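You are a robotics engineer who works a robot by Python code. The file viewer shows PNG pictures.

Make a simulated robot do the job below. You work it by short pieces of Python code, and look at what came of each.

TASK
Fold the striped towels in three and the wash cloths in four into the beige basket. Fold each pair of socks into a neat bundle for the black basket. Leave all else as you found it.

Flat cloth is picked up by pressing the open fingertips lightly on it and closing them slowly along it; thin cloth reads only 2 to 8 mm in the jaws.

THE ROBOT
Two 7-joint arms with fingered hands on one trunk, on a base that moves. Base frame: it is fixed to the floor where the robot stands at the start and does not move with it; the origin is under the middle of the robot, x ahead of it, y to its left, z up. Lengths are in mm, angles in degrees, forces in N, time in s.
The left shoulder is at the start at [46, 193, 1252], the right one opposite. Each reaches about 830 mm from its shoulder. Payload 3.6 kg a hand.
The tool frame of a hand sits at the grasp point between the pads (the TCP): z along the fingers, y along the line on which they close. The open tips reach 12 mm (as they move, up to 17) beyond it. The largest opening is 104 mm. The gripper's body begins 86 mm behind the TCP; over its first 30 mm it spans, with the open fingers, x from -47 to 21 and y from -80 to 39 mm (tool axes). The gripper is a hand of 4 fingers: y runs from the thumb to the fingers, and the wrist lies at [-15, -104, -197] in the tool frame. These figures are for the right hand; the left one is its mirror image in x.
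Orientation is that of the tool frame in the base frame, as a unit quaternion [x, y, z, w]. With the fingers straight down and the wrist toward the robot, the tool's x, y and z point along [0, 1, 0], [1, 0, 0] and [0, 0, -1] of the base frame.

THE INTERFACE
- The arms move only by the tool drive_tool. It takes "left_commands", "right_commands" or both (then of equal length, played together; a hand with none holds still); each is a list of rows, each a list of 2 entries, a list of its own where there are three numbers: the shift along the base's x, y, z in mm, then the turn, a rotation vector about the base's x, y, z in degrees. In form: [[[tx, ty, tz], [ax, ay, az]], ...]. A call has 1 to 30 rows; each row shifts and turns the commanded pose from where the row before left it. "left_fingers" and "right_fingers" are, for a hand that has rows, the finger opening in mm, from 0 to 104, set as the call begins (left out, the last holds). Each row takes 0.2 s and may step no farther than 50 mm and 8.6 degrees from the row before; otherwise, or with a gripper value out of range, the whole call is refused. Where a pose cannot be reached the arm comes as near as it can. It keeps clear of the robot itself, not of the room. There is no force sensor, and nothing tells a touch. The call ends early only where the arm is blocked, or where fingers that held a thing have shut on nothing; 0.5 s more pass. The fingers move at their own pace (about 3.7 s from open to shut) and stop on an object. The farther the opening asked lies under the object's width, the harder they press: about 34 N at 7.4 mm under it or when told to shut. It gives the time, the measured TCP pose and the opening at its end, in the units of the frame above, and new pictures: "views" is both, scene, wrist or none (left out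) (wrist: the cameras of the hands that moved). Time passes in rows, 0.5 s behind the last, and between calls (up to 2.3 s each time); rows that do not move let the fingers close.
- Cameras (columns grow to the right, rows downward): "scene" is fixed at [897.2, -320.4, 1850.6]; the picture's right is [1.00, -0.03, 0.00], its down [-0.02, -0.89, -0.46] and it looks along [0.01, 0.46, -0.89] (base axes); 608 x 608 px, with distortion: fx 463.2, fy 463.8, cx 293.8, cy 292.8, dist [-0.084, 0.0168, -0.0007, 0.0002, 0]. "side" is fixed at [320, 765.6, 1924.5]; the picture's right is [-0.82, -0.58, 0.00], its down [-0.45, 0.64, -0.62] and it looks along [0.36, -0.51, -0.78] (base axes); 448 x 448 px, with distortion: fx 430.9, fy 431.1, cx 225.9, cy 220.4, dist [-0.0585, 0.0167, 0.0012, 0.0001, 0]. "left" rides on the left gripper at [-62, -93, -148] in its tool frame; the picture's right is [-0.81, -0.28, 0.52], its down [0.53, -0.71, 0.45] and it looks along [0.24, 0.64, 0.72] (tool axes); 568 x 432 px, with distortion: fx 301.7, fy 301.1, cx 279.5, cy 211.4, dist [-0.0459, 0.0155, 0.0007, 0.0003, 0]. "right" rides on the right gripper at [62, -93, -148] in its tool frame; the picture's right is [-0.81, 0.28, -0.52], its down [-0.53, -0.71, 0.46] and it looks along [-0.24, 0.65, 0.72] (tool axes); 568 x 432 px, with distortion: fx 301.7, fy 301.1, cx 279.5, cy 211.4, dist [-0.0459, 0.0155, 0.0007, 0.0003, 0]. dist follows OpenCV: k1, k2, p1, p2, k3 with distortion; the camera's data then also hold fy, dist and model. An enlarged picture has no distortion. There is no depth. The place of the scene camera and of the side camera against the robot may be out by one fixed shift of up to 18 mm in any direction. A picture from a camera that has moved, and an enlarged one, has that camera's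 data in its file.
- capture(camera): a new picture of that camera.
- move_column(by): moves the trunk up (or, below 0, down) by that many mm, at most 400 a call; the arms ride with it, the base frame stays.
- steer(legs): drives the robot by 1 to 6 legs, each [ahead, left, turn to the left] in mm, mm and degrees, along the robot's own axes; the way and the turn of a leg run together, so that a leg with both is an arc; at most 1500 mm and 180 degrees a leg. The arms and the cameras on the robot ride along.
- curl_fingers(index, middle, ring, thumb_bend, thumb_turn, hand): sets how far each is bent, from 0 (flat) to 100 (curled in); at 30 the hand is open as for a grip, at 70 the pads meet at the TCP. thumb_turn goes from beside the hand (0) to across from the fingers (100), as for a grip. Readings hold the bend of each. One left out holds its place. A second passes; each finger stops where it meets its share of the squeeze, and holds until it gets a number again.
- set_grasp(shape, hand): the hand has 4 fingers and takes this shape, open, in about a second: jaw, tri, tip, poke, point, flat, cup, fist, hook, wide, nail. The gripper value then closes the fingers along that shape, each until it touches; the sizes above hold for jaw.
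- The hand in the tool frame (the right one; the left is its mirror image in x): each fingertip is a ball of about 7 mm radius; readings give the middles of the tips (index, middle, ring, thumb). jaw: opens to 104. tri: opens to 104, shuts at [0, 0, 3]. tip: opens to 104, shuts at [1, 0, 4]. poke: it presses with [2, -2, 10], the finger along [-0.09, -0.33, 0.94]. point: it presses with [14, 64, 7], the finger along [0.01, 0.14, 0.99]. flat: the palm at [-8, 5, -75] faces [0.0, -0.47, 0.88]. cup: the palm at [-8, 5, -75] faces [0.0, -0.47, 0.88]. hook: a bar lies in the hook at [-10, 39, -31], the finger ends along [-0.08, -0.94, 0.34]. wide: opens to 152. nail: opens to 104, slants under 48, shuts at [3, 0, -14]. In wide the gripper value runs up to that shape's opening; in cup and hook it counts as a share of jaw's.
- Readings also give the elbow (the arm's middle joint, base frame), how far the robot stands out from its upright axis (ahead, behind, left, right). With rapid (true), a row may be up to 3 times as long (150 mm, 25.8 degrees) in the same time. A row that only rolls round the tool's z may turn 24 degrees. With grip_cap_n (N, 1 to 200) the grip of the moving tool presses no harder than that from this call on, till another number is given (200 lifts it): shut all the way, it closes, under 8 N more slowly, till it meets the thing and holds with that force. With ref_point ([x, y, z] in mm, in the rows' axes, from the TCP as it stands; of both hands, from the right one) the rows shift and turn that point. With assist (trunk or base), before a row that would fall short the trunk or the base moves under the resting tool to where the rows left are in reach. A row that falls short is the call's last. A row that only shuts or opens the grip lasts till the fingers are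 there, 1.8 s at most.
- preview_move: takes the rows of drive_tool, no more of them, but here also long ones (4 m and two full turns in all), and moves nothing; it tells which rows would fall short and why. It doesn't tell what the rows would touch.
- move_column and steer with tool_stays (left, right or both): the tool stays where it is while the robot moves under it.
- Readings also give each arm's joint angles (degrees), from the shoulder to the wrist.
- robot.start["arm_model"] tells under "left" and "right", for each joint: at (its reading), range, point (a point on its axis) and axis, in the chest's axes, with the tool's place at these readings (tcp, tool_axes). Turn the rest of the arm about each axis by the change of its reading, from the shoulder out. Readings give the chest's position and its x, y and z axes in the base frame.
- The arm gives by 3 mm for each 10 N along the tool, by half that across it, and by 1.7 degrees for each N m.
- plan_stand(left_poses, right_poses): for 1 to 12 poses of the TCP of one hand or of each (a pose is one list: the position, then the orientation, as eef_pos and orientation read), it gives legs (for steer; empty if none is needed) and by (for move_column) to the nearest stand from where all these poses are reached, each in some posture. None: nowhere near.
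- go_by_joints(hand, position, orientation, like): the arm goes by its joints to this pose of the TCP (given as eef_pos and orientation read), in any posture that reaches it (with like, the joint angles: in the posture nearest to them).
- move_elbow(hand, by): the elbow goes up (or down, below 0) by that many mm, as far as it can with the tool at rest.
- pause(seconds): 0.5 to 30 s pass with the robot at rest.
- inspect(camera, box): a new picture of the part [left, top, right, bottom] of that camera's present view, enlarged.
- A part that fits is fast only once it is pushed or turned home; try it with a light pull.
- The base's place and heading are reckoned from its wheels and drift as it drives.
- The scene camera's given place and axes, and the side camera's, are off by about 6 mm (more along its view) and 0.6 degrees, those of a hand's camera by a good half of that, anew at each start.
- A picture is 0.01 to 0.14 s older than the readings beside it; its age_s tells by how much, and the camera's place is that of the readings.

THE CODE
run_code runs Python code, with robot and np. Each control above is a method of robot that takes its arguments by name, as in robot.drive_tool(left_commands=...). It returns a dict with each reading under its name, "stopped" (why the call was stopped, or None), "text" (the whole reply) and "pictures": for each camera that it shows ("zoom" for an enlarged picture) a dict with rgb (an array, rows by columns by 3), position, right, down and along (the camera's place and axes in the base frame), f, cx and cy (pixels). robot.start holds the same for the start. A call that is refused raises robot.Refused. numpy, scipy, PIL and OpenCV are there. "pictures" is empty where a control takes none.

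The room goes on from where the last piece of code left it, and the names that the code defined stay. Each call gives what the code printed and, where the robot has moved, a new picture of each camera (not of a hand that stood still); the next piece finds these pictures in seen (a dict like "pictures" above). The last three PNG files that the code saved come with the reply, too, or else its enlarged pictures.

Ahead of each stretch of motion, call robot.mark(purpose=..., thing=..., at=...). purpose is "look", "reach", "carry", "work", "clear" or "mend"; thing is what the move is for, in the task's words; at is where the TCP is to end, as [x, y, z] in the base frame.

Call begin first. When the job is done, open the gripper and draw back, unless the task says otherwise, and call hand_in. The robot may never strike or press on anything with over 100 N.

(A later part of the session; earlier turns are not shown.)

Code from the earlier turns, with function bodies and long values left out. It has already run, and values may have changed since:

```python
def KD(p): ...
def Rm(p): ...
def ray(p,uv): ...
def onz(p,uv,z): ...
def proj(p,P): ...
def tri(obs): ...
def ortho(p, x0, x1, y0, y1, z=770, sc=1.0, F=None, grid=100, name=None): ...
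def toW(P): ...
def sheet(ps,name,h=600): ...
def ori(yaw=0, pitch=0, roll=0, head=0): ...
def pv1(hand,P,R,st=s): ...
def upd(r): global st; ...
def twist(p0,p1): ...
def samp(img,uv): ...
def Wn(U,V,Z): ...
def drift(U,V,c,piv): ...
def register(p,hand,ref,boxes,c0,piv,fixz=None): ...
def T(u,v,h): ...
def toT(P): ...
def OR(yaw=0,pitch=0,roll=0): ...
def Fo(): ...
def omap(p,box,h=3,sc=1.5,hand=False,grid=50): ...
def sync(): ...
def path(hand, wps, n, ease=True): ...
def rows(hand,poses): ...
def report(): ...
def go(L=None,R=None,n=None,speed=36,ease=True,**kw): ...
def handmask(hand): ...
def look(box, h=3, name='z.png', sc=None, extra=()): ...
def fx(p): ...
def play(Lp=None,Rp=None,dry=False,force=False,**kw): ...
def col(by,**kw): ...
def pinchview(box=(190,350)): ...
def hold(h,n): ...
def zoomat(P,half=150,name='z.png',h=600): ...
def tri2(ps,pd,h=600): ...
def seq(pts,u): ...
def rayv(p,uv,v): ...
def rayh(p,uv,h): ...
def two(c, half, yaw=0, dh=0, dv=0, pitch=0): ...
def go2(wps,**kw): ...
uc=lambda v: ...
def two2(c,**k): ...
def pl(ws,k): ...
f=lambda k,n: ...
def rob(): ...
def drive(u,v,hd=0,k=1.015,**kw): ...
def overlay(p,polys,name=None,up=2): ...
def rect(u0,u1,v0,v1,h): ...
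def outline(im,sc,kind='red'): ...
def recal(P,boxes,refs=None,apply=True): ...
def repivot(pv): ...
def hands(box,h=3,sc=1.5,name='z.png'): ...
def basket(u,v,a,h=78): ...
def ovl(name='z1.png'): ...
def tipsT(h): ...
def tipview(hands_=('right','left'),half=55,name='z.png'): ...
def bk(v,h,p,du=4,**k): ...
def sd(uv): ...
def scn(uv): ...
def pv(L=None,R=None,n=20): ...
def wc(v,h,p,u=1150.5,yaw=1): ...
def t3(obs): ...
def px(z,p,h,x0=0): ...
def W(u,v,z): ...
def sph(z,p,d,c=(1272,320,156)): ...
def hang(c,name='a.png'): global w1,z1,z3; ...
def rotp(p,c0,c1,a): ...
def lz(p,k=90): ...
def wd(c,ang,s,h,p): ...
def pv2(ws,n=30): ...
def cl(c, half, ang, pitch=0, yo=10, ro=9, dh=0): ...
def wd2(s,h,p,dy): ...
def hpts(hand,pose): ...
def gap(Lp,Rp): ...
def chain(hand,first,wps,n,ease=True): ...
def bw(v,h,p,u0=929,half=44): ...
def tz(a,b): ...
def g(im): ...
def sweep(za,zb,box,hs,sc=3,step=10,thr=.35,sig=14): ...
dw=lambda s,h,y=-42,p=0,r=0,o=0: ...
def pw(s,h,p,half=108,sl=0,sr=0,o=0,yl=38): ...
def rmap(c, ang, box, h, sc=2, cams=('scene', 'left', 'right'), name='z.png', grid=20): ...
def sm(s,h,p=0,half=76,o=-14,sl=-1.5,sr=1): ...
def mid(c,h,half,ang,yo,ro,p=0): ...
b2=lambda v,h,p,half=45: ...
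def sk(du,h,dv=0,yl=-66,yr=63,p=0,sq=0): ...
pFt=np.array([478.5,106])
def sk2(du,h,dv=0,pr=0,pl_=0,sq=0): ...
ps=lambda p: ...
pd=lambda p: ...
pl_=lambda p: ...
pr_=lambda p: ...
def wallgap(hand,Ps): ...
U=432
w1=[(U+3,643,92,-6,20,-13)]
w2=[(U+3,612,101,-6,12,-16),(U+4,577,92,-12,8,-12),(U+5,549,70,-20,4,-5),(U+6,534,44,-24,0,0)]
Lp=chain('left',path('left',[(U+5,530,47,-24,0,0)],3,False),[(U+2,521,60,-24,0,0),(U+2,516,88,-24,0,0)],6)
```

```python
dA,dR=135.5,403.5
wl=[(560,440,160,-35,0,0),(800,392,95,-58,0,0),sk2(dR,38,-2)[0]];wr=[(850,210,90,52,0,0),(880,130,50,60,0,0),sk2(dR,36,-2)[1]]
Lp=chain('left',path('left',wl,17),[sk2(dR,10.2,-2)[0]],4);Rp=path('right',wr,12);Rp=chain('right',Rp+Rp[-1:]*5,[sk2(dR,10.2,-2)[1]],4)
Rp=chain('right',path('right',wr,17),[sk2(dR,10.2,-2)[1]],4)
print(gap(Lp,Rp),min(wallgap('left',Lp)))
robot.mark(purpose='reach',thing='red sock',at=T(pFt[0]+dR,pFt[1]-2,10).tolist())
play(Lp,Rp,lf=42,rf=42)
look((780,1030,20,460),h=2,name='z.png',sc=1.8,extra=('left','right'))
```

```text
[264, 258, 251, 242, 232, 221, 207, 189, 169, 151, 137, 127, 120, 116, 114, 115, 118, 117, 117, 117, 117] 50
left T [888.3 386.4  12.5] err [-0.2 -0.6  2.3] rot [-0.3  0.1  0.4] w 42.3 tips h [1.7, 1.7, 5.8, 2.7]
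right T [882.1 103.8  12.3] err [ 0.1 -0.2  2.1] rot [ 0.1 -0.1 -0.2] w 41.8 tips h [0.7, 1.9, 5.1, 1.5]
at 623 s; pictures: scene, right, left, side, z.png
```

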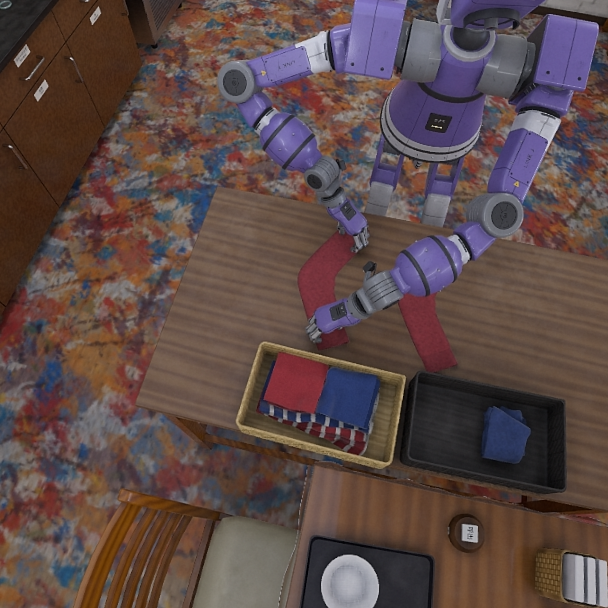

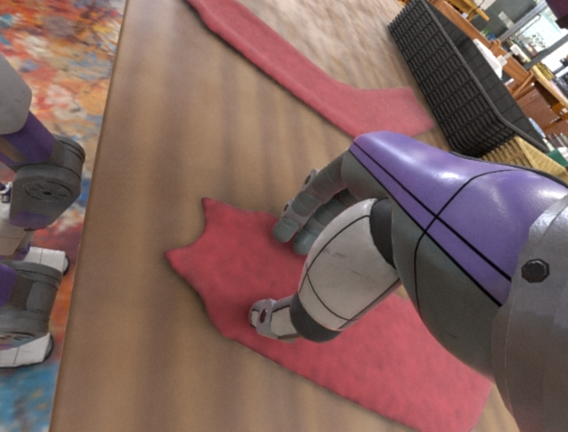

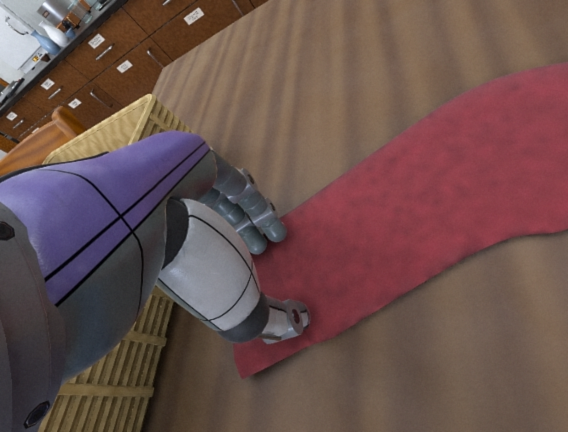

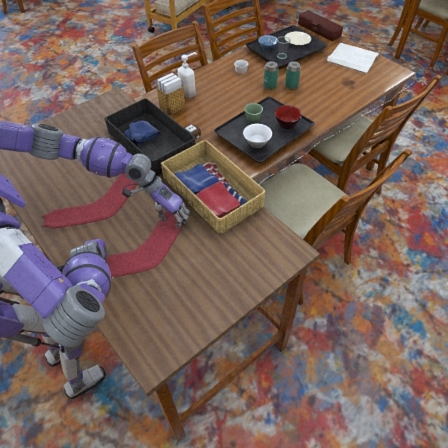

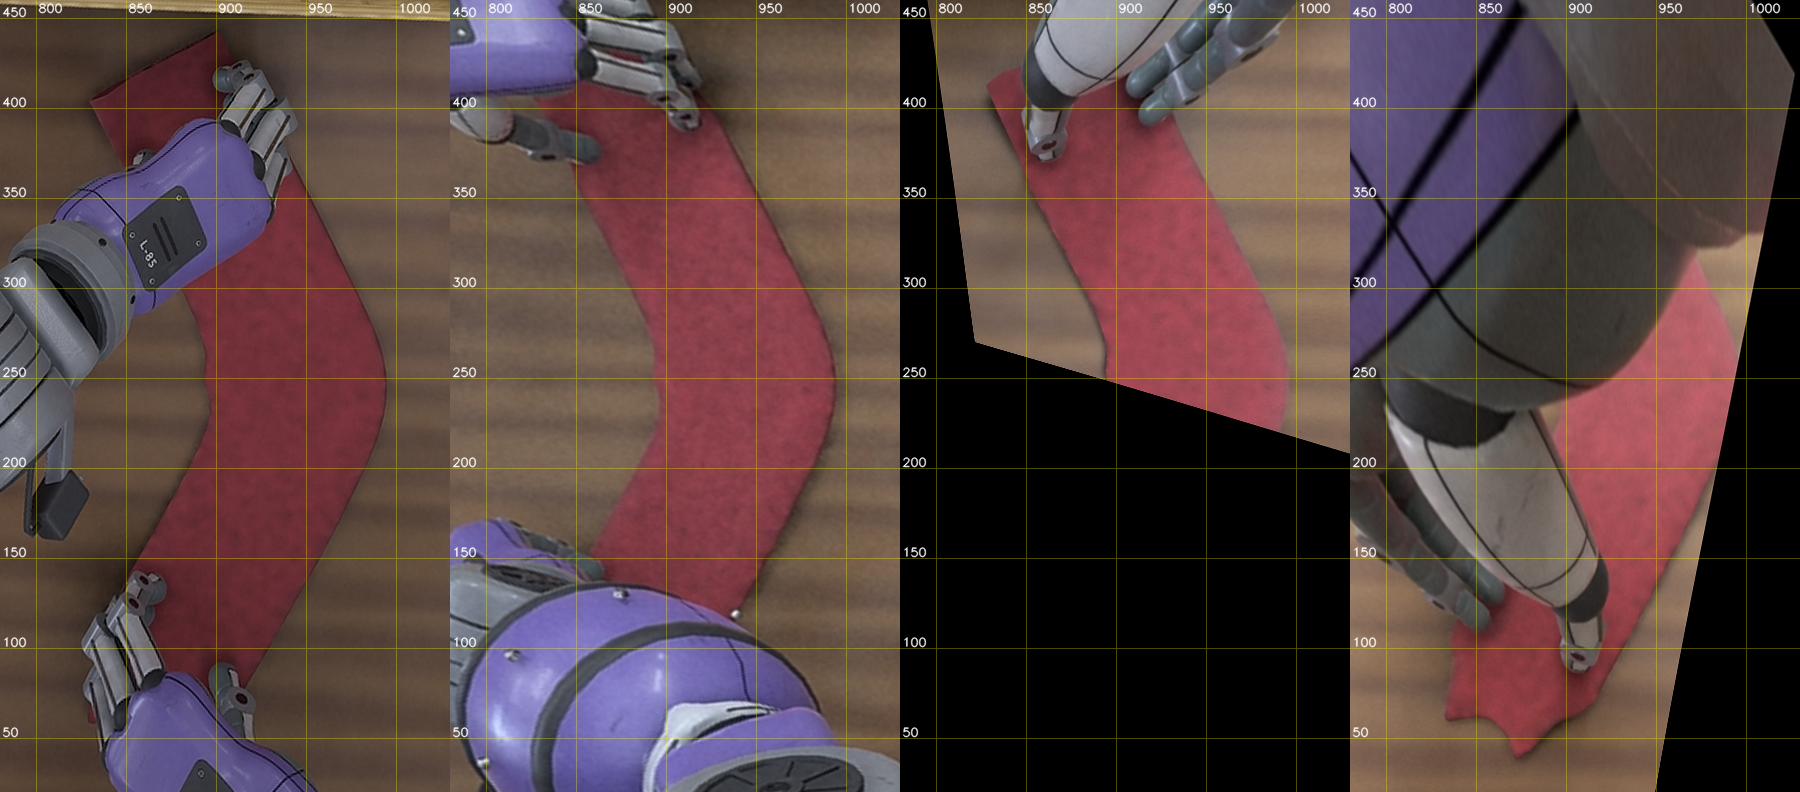

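```python
robot.mark(purpose='work',thing='pinch the red sock',at=T(pFt[0]+dR,pFt[1]-2,10).tolist())
go2([sk2(dR,9.6,-2)],n=9,lf=0,rf=0)
gs=[]
for h in ('left','right'):
    t=tipsT(h);gs+=[np.linalg.norm(t[0]-t[3]).round(1)];print(h,gs[-1],np.linalg.norm(t[1]-t[3]).round(1))
a=robot.inspect(camera='left',box=[200,150,480,400])['pictures']['zoom'];b=robot.inspect(camera='right',box=[110,170,390,420])['pictures']['zoom'];sheet([a,b],'z1.png',h=600)
ws=[sk2(dR-8,42,2,-5),sk2(dR-65,92,8,-12),sk2(dR-130,124,6,-8),sk2(dA+98,122,1,-2),sk2(dA+86,98,0),sk2(dA+61,83,-.5),sk2(dA+31,57,-.5),sk2(dA+9,30,-.5),sk2(dA,16,-.5)]
Lp=path('left',[w[0] for w in ws],25);Rp=path('right',[w[1] for w in ws],25);print(min(gap(Lp,Rp)));play(Lp,Rp,dry=True)
```

```text
left T [888.  386.7  13.6] err [-0.5 -0.3  4. ] rot [-0.2 -0.   0.5] w 0.0 tips h [1.7, 2.7, 5.1, 3.2]
right T [881.9 103.7  12.9] err [-0.1 -0.3  3.3] rot [-0.1 -0.1 -0.2] w 0.0 tips h [0.7, 2.3, 5.2, 1.6]
left 15.1 14.4
right 13.1 13.7
110
every row is in reach
at 627 s; pictures: scene, right, left, side, z1.png
```

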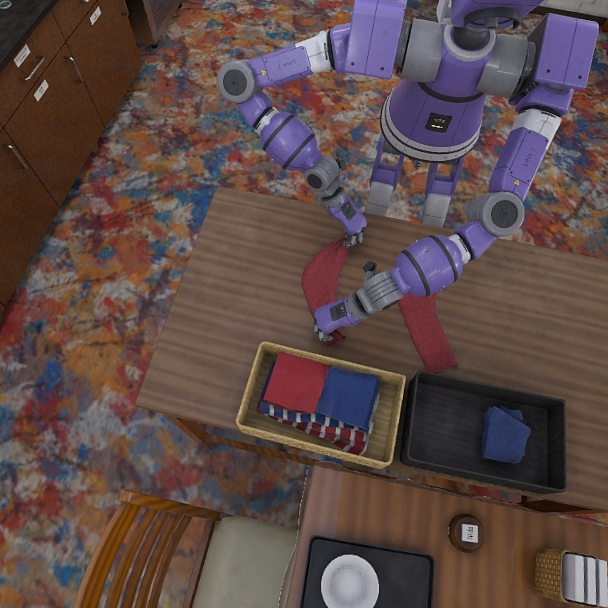

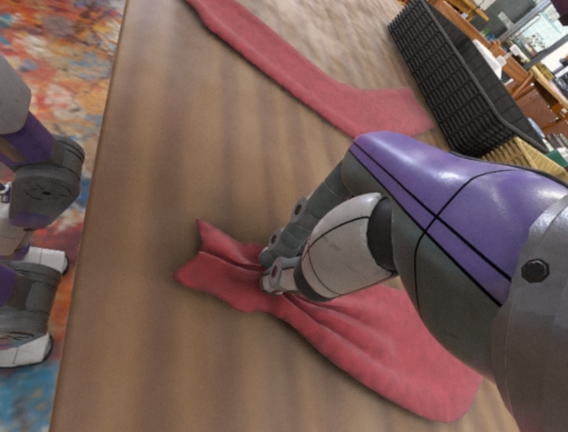

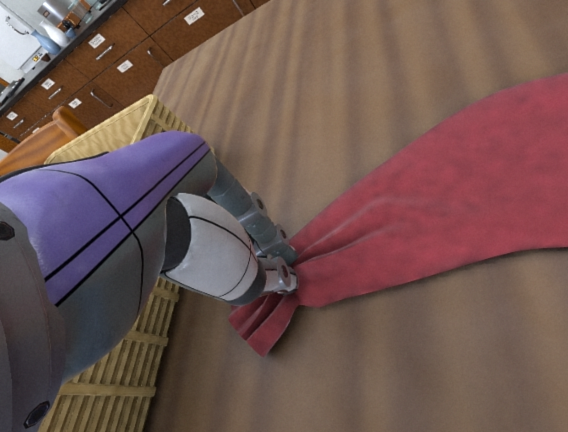

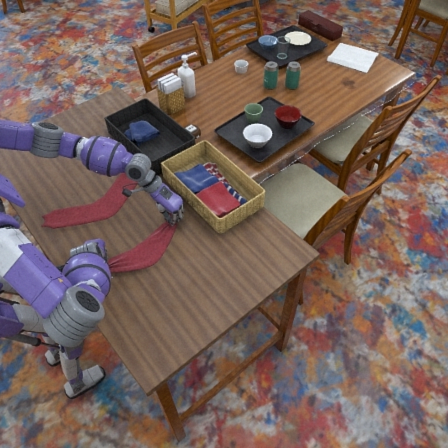

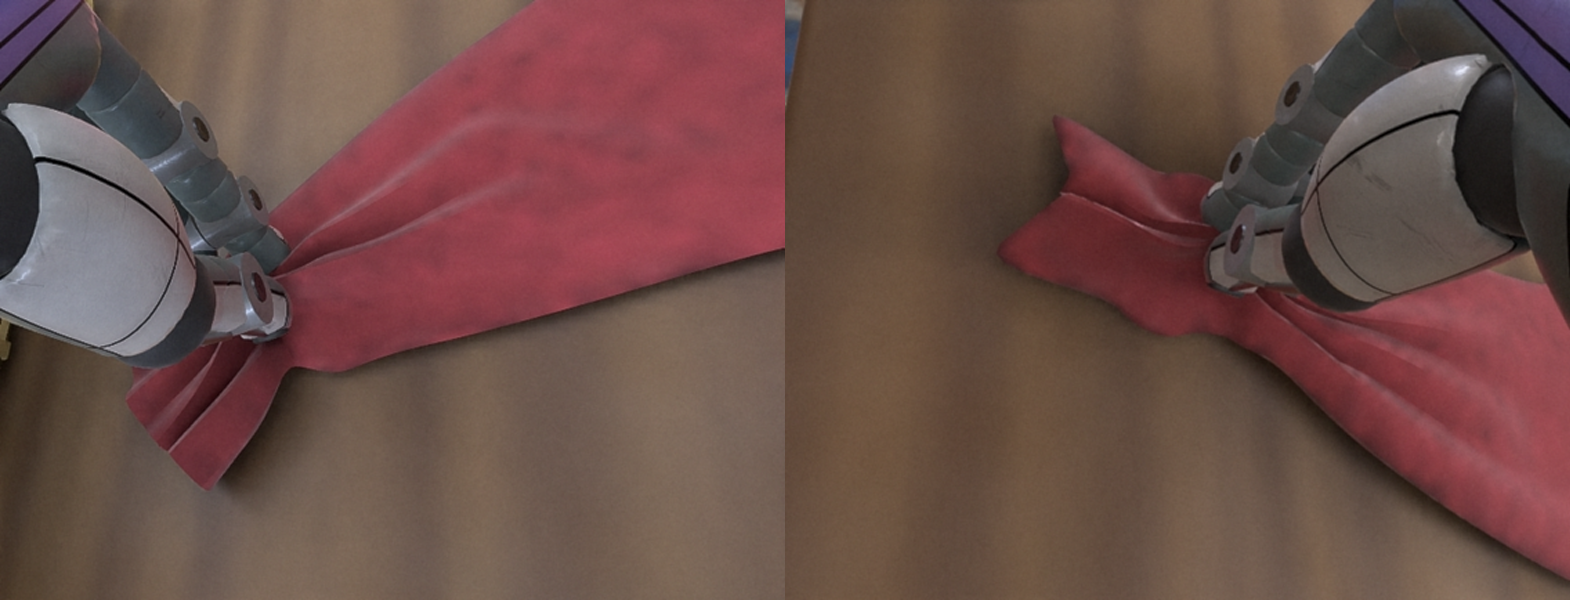

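```python
robot.mark(purpose='carry',thing='red sock onto its mate',at=T(pFt[0]+dA,pFt[1],16).tolist())
play(Lp,Rp)
look((530,780,20,460),h=3,name='z0.png',sc=1.8,extra=('left','right'))
```

```text
left T [620.2 388.7  18.7] err [-0.3  0.2  2.7] rot [-0.2 -0.   0. ] w 0.0 tips h [6.7, 8.0, 10.2, 7.9]
right T [613.5 105.2  17.4] err [-0.5 -0.3  1.4] rot [ 0.4  0.  -0.2] w 0.0 tips h [5.2, 6.9, 9.6, 6.1]
at 633 s; pictures: scene, right, left, side, z0.png
```

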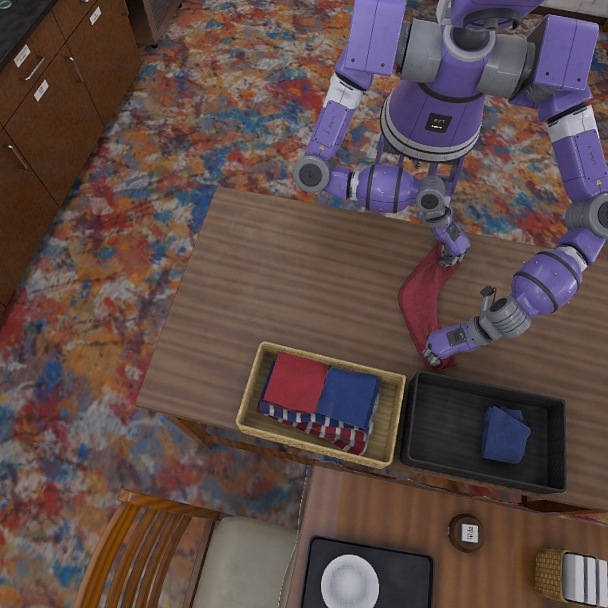

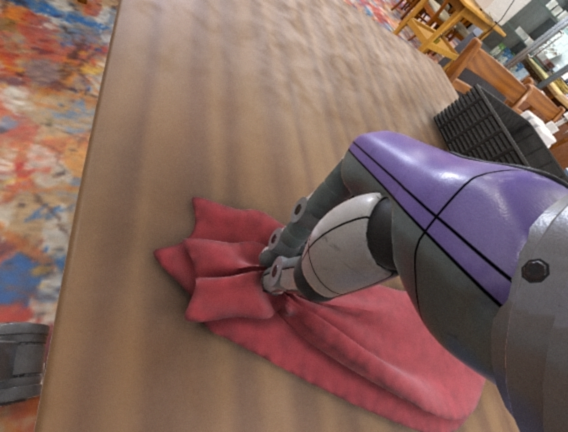

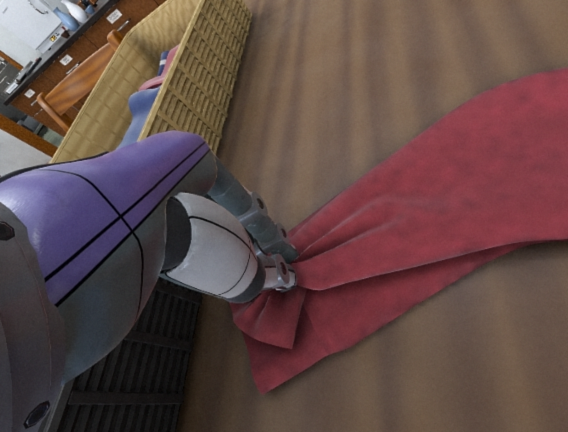

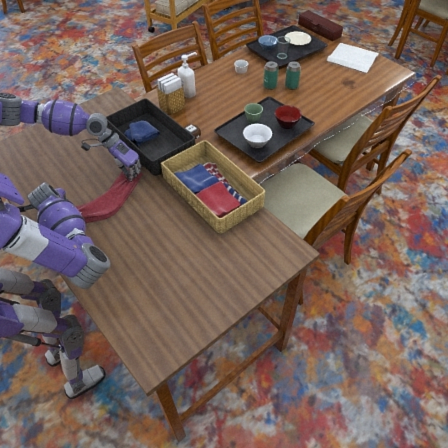

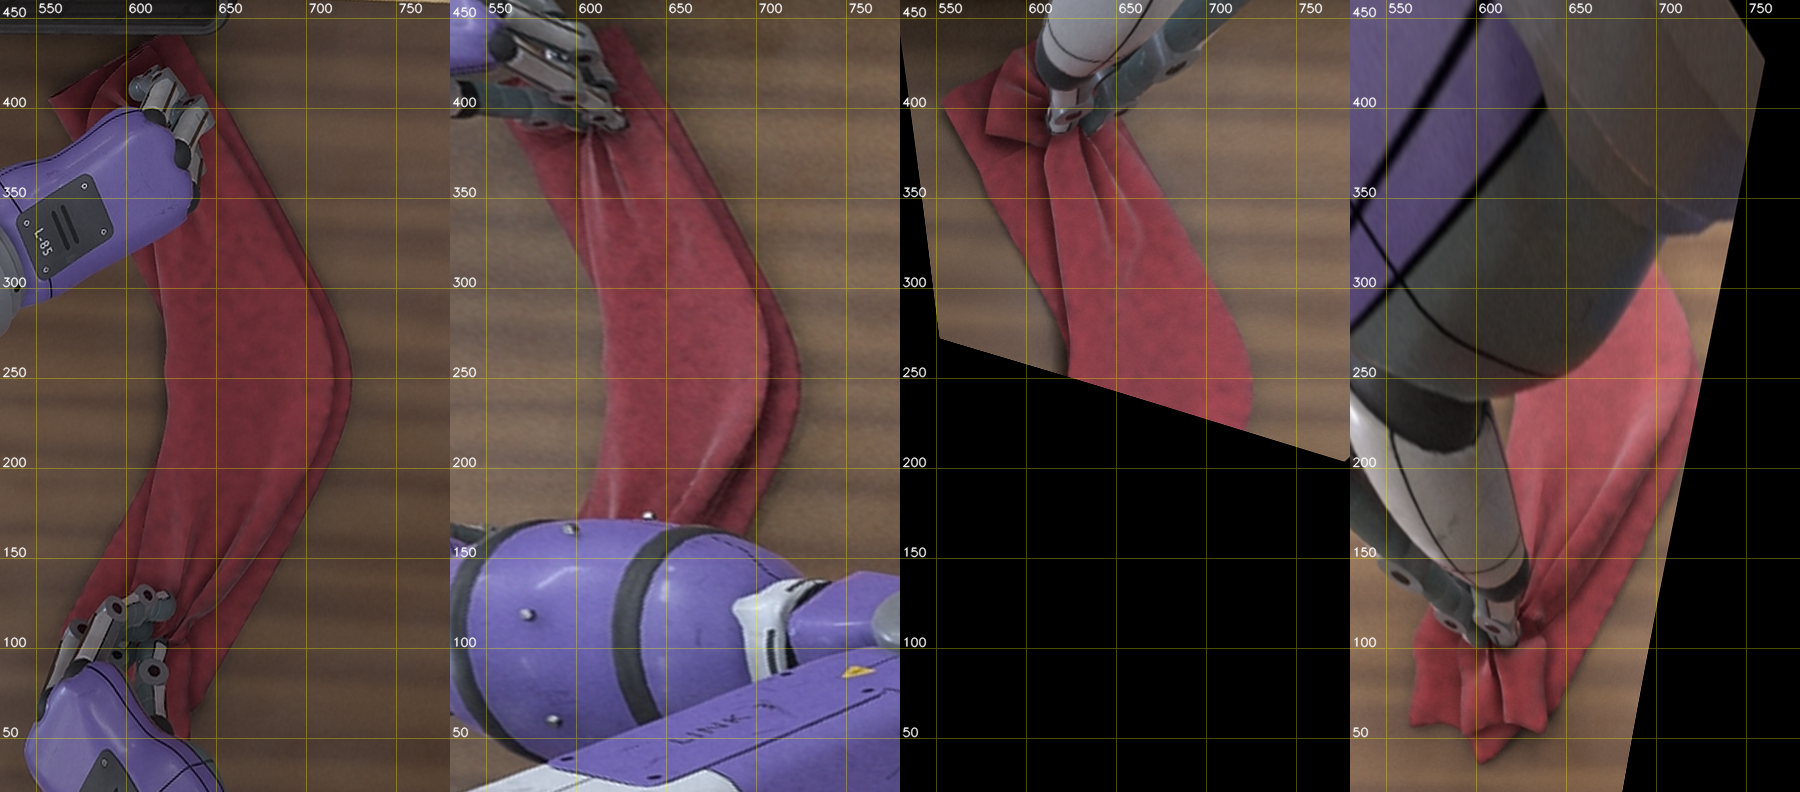

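```python
robot.mark(purpose='clear',thing='red sock',at=T(672,250,60).tolist())
Lp=chain('left',path('left',[sk2(dA,21,-.5)[0]],5,False),[sk2(dA+2,48)[0],(645,340,85,-36,0,0),(671,248,62,-2,0,0)],14)
Rp=chain('right',path('right',[sk2(dA,20,-.5)[1]],5,False),[sk2(dA+2,45)[1],(720,140,90,58,0,0),(930,270,135,40,0,0)],14)
print(gap(Lp,Rp))
play(Lp,Rp,lf=54,rf=46)
look((530,780,20,460),h=3,name='z0.png',sc=1.8,extra=('left','right'))
```

```text
[117, 117, 117, 117, 117, 116, 115, 105, 92, 81, 72, 68, 74, 88, 108, 131, 153, 173, 183]
left T [670.4 247.7  63.4] err [-0.6 -0.3  1.4] rot [ 0.1 -0.   0. ] w 53.1 tips h [51.7, 52.5, 56.2, 53.5]
right T [930.1 270.2 136.1] err [0.1 0.2 1.1] rot [ 0.1 -0.2 -0.3] w 46.7 tips h [125.5, 125.3, 128.6, 125.7]
at 638 s; pictures: scene, right, left, side, z0.png
```

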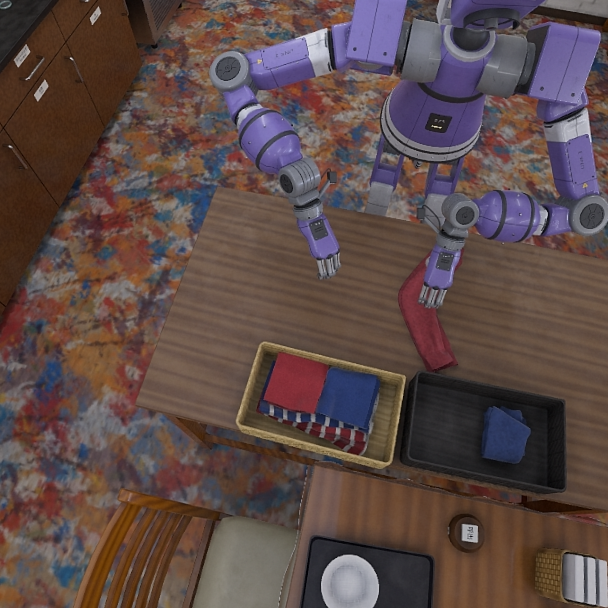

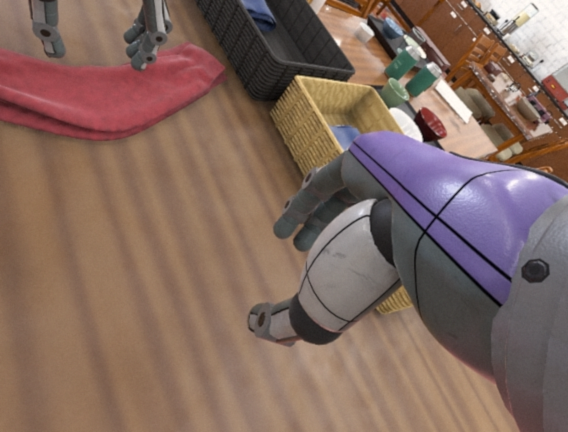

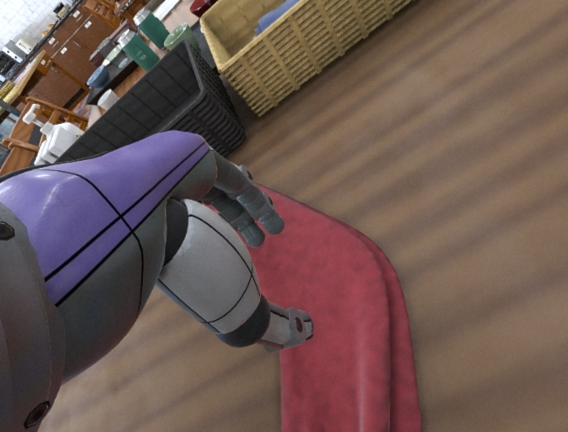

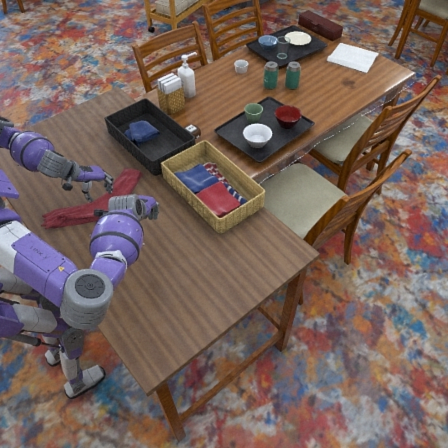

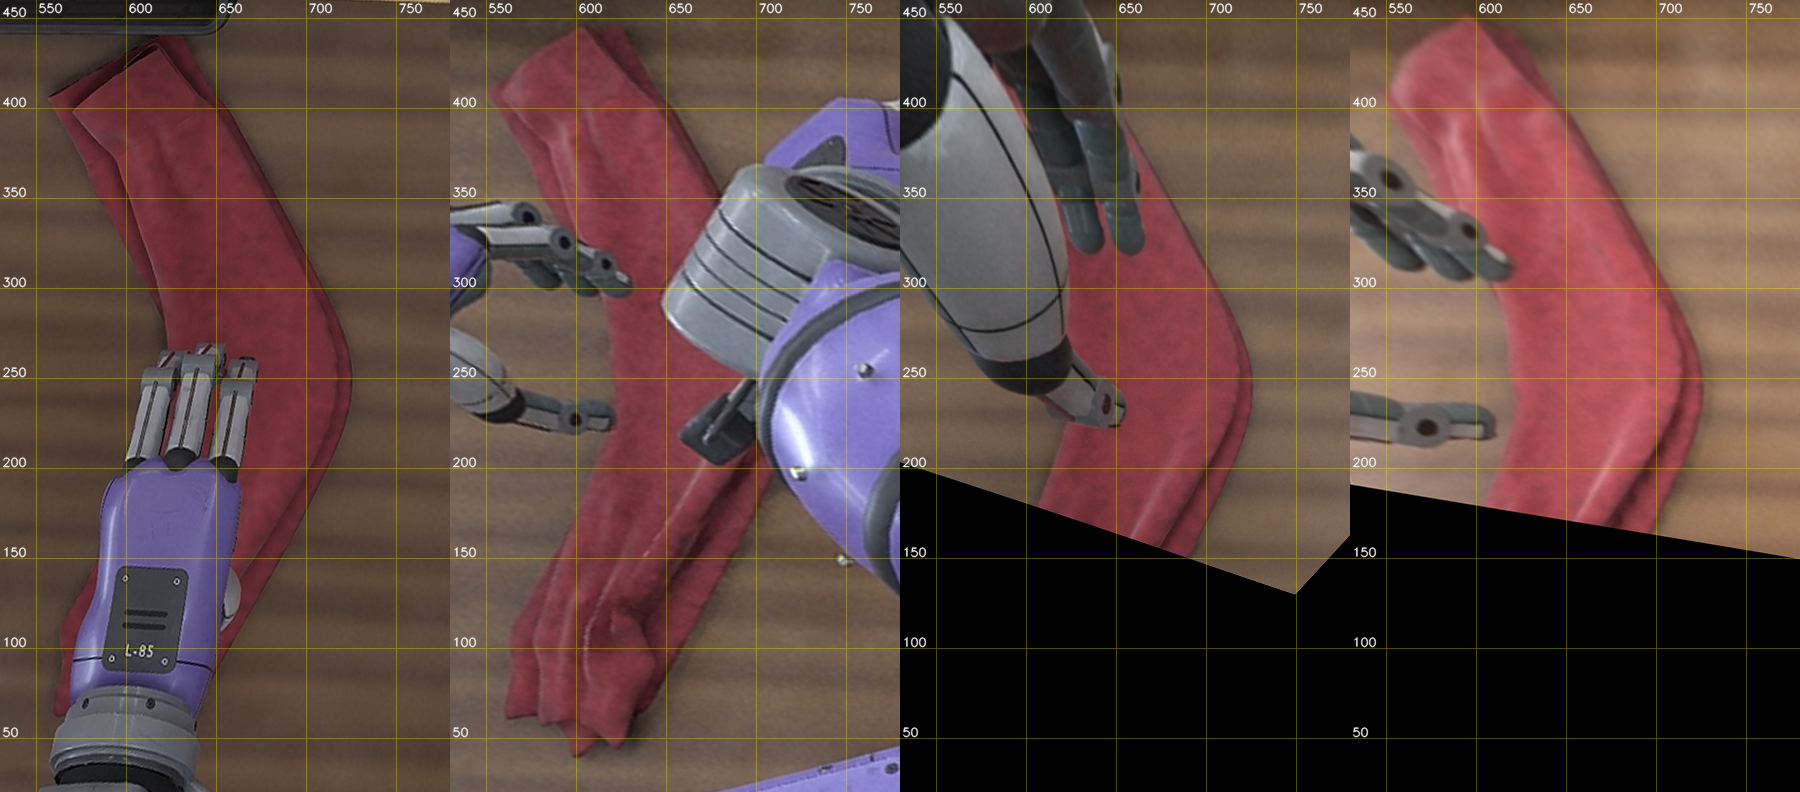

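```python
ph=(673,239)
robot.mark(purpose='reach',thing='heel of the red pair of socks',at=T(*ph,11).tolist())
go([ph+(32,-3,0,0),ph+(11.3,-3,0,0)],None,n=5)
robot.mark(purpose='work',thing='pinch the red pair of socks at the heel',at=T(*ph,11).tolist())
go([ph+(10.6,-3,0,0)],None,n=11,lf=0)
t=tipsT('left');print(np.linalg.norm(t[0]-t[3]).round(1),np.linalg.norm(t[1]-t[3]).round(1))
a=robot.inspect(camera='left',box=[200,150,480,400])['pictures']['zoom'];b=robot.inspect(camera='right',box=[0,10,260,200])['pictures']['zoom'];sheet([a,b],'z1.png',h=700)
```

```text
left T [672.8 239.1  14.4] err [-0.2  0.1  3.1] rot [-0.1 -0.1  0.2] w 53.1 tips h [3.0, 3.4, 7.4, 4.3]
right T [930.  269.7 135.9] err [ 0.  -0.3  0.9] rot [ 0.1 -0.2 -0.2] w 46.7 tips h [125.3, 125.1, 128.4, 125.5]
left T [673.2 239.1  14.9] err [0.2 0.1 4.3] rot [0.  0.  0.1] w 0.0 tips h [3.1, 3.5, 6.2, 3.5]
right T [930.  269.4 136. ] err [-0.  -0.6  1. ] rot [ 0.1 -0.2 -0.2] w 46.7 tips h [125.4, 125.2, 128.5, 125.6]
17.0 19.7
at 644 s; pictures: scene, left, side, z1.png
```

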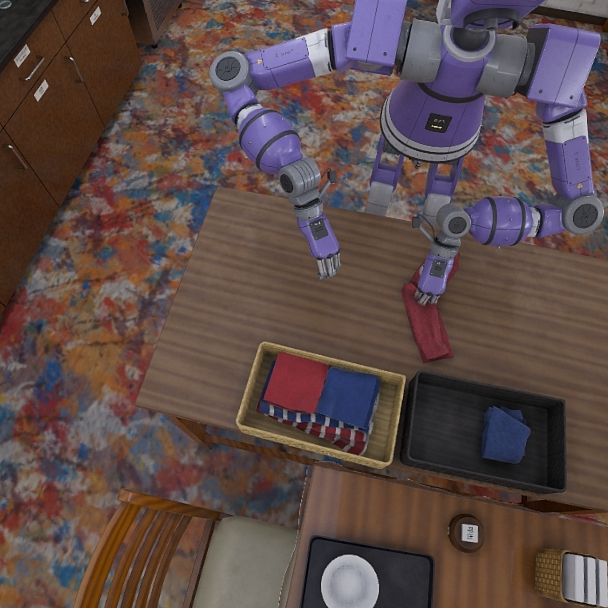

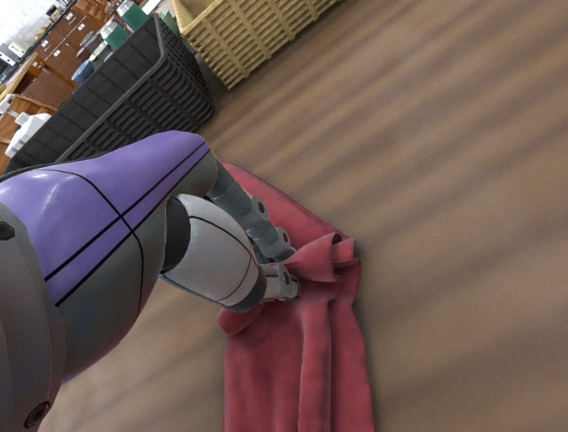

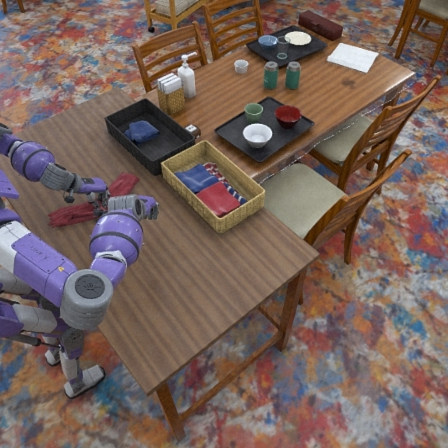

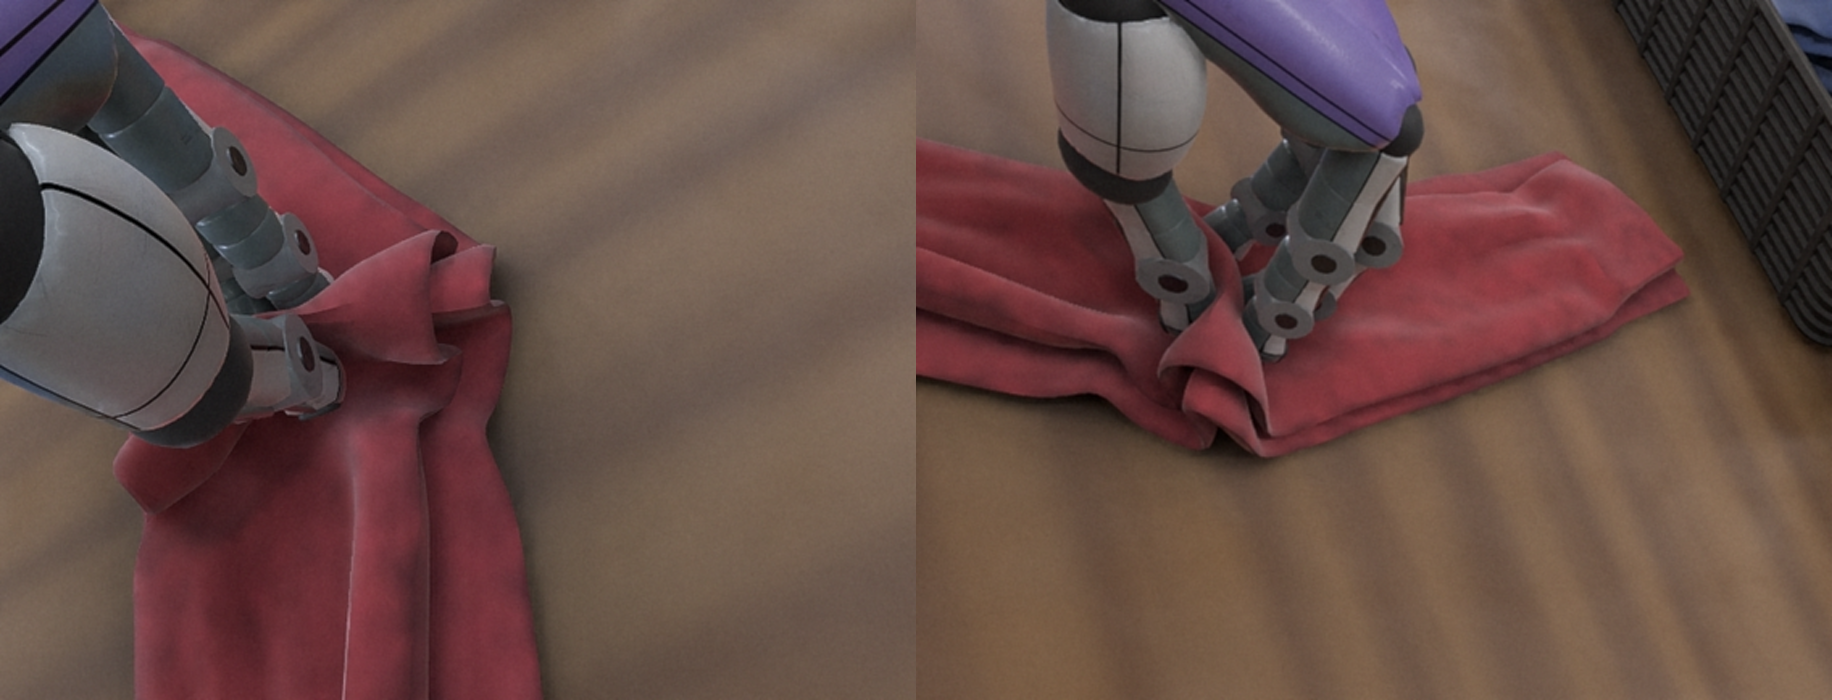

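```python
wl=[(671,240,60,-3,0,-3),(658,262,170,-3,0,-15),(620,375,282,-4,2,-21)]
robot.mark(purpose='work',thing='fold the red pair of socks at the heel',at=T(620,375,282).tolist())
go(wl,None,n=16)
robot.mark(purpose='carry',thing='red pair of socks to the black basket',at=T(572,532,284).tolist())
col(-90,tool_stays='both')
zoomat((620,375,170),160,'z.png',h=700)
a=robot.inspect(camera='left',box=[200,150,520,432])['pictures']['zoom'];b=robot.inspect(camera='right',box=[110,0,400,220])['pictures']['zoom'];sheet([a,b],'z1.png',h=700)
```

```text
left T [619.6 374.7 283.8] err [-0.4 -0.3  1.8] rot [-0.  -0.5  0.2] w 0.0 tips h [274.7, 269.7, 265.3, 272.4]
right T [930.1 270.  136.1] err [0.1 0.  1.1] rot [ 0.1 -0.2 -0.2] w 46.7 tips h [125.5, 125.3, 128.6, 125.7]
left T [619.3 374.7 283.5] err [0. 0. 0.] rot [0. 0. 0.] w 0.0 tips h [274.4, 269.4, 265.0, 272.1]
right T [930.  269.9 136.9] err [0. 0. 0.] rot [0. 0. 0.] w 46.7 tips h [126.3, 126.1, 129.4, 126.5]
trunk [-382.0, 154.0] chest [726.79 -84.34 380.2 ] pitch 29.4
at 650 s; pictures: scene, left, side, z.png, z1.png
```

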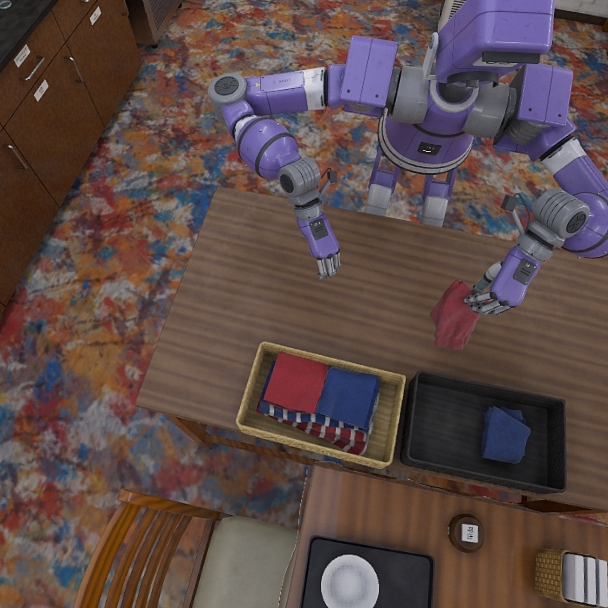

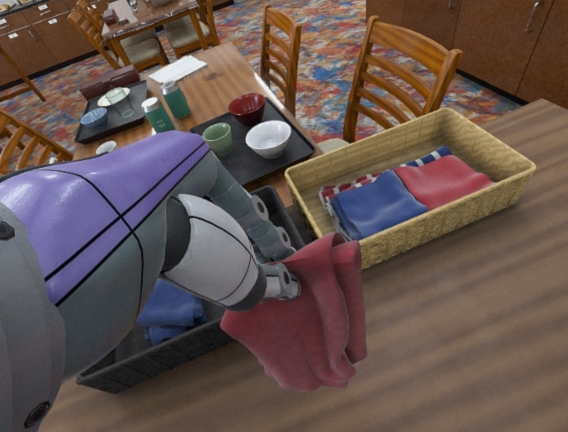

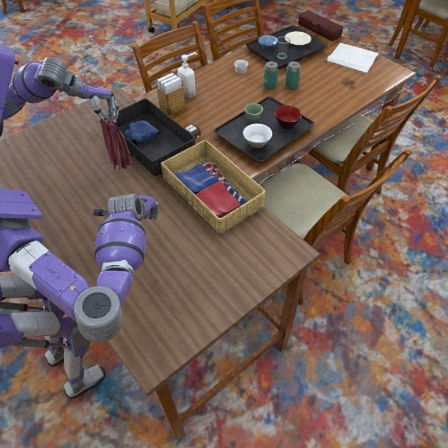

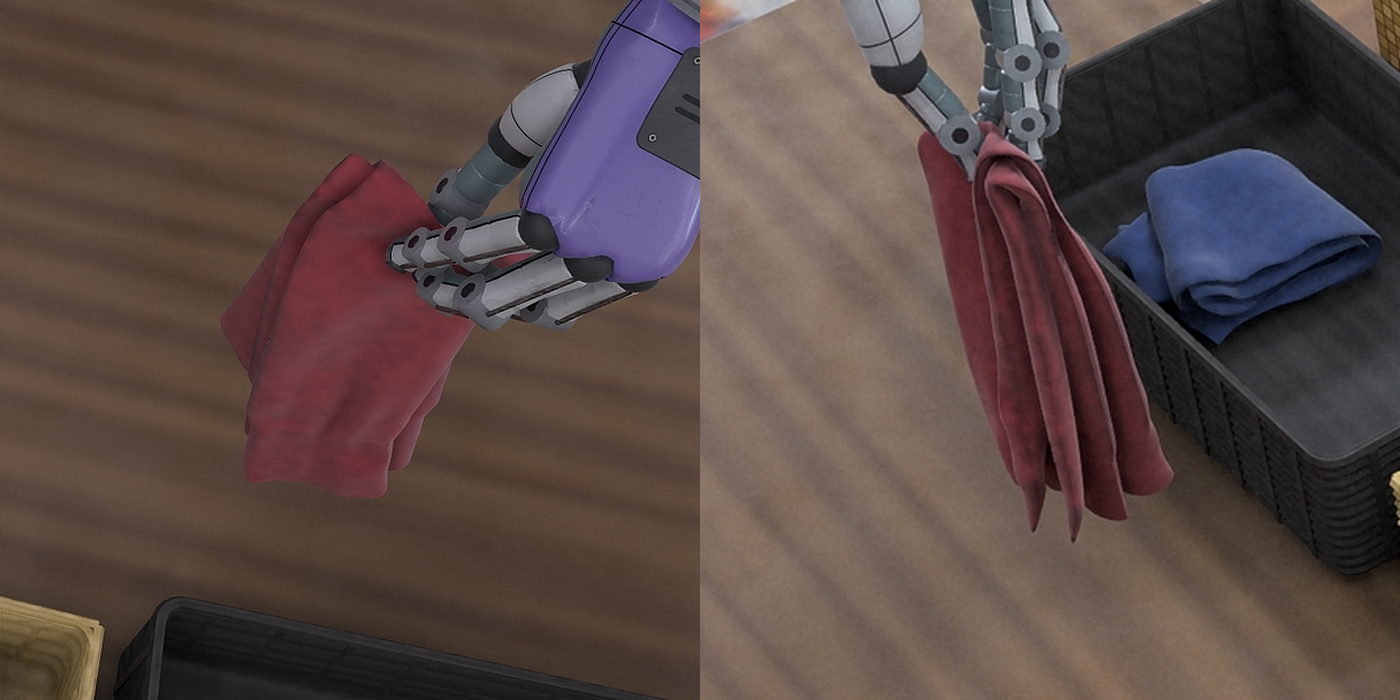

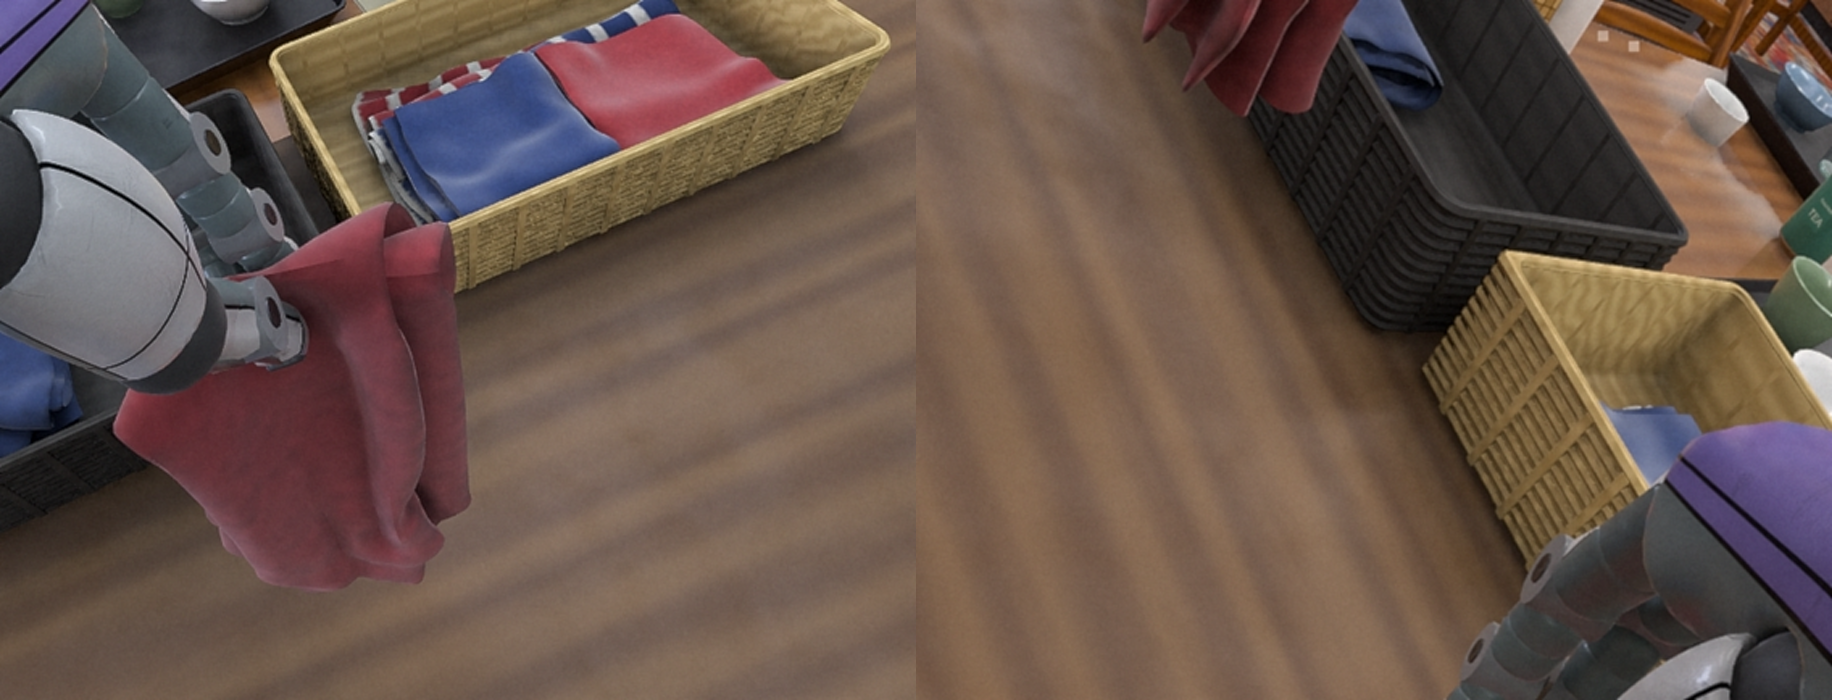

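```python
U=574
w1=[(598,455,292,-4,4,-20),(U,534,286,-5,8,-20),(U,532,235,-5,8,-20),(U,480,208,-5,4,-20)]
w2=[(U,484,192,-5,2,-20),(U,522,166,-5,2,-20),(U,570,135,-4,6,-20),(U+1,615,105,-4,12,-18),(U+3,643,92,-6,18,-14)]
Lp=chain('left',path('left',w1,14),w2,13);print(wallgap('left',Lp))
robot.mark(purpose='work',thing='fold the red pair of socks into a bundle in the black basket',at=T(U+6,534,44).tolist())
play(Lp,None)
zoomat((U,570,40),120,'z.png',h=700)
rmap((U,567),0,(-95,95,-100,100),6,3.2,cams=('scene','side','left'),name='z1.png')
```

```text
[194, 194, 195, 196, 198, 201, 198, 195, 177, 148, 135, 125, 121, 121, 112, 103, 92, 83, 74, 68, 67, 52, 35, 21, 14, 12, 13]
left T [577.2 643.1  91.1] err [ 0.2  0.1 -0.9] rot [-0.3 -0.1  0.1] w 0.0 tips h [82.5, 78.9, 78.4, 76.4]
right T [929.9 269.8 136.4] err [-0.1 -0.1 -0.5] rot [-0.  -0.   0.1] w 46.7 tips h [125.8, 125.6, 128.9, 126.0]
at 656 s; pictures: scene, left, side, z.png, z1.png
```

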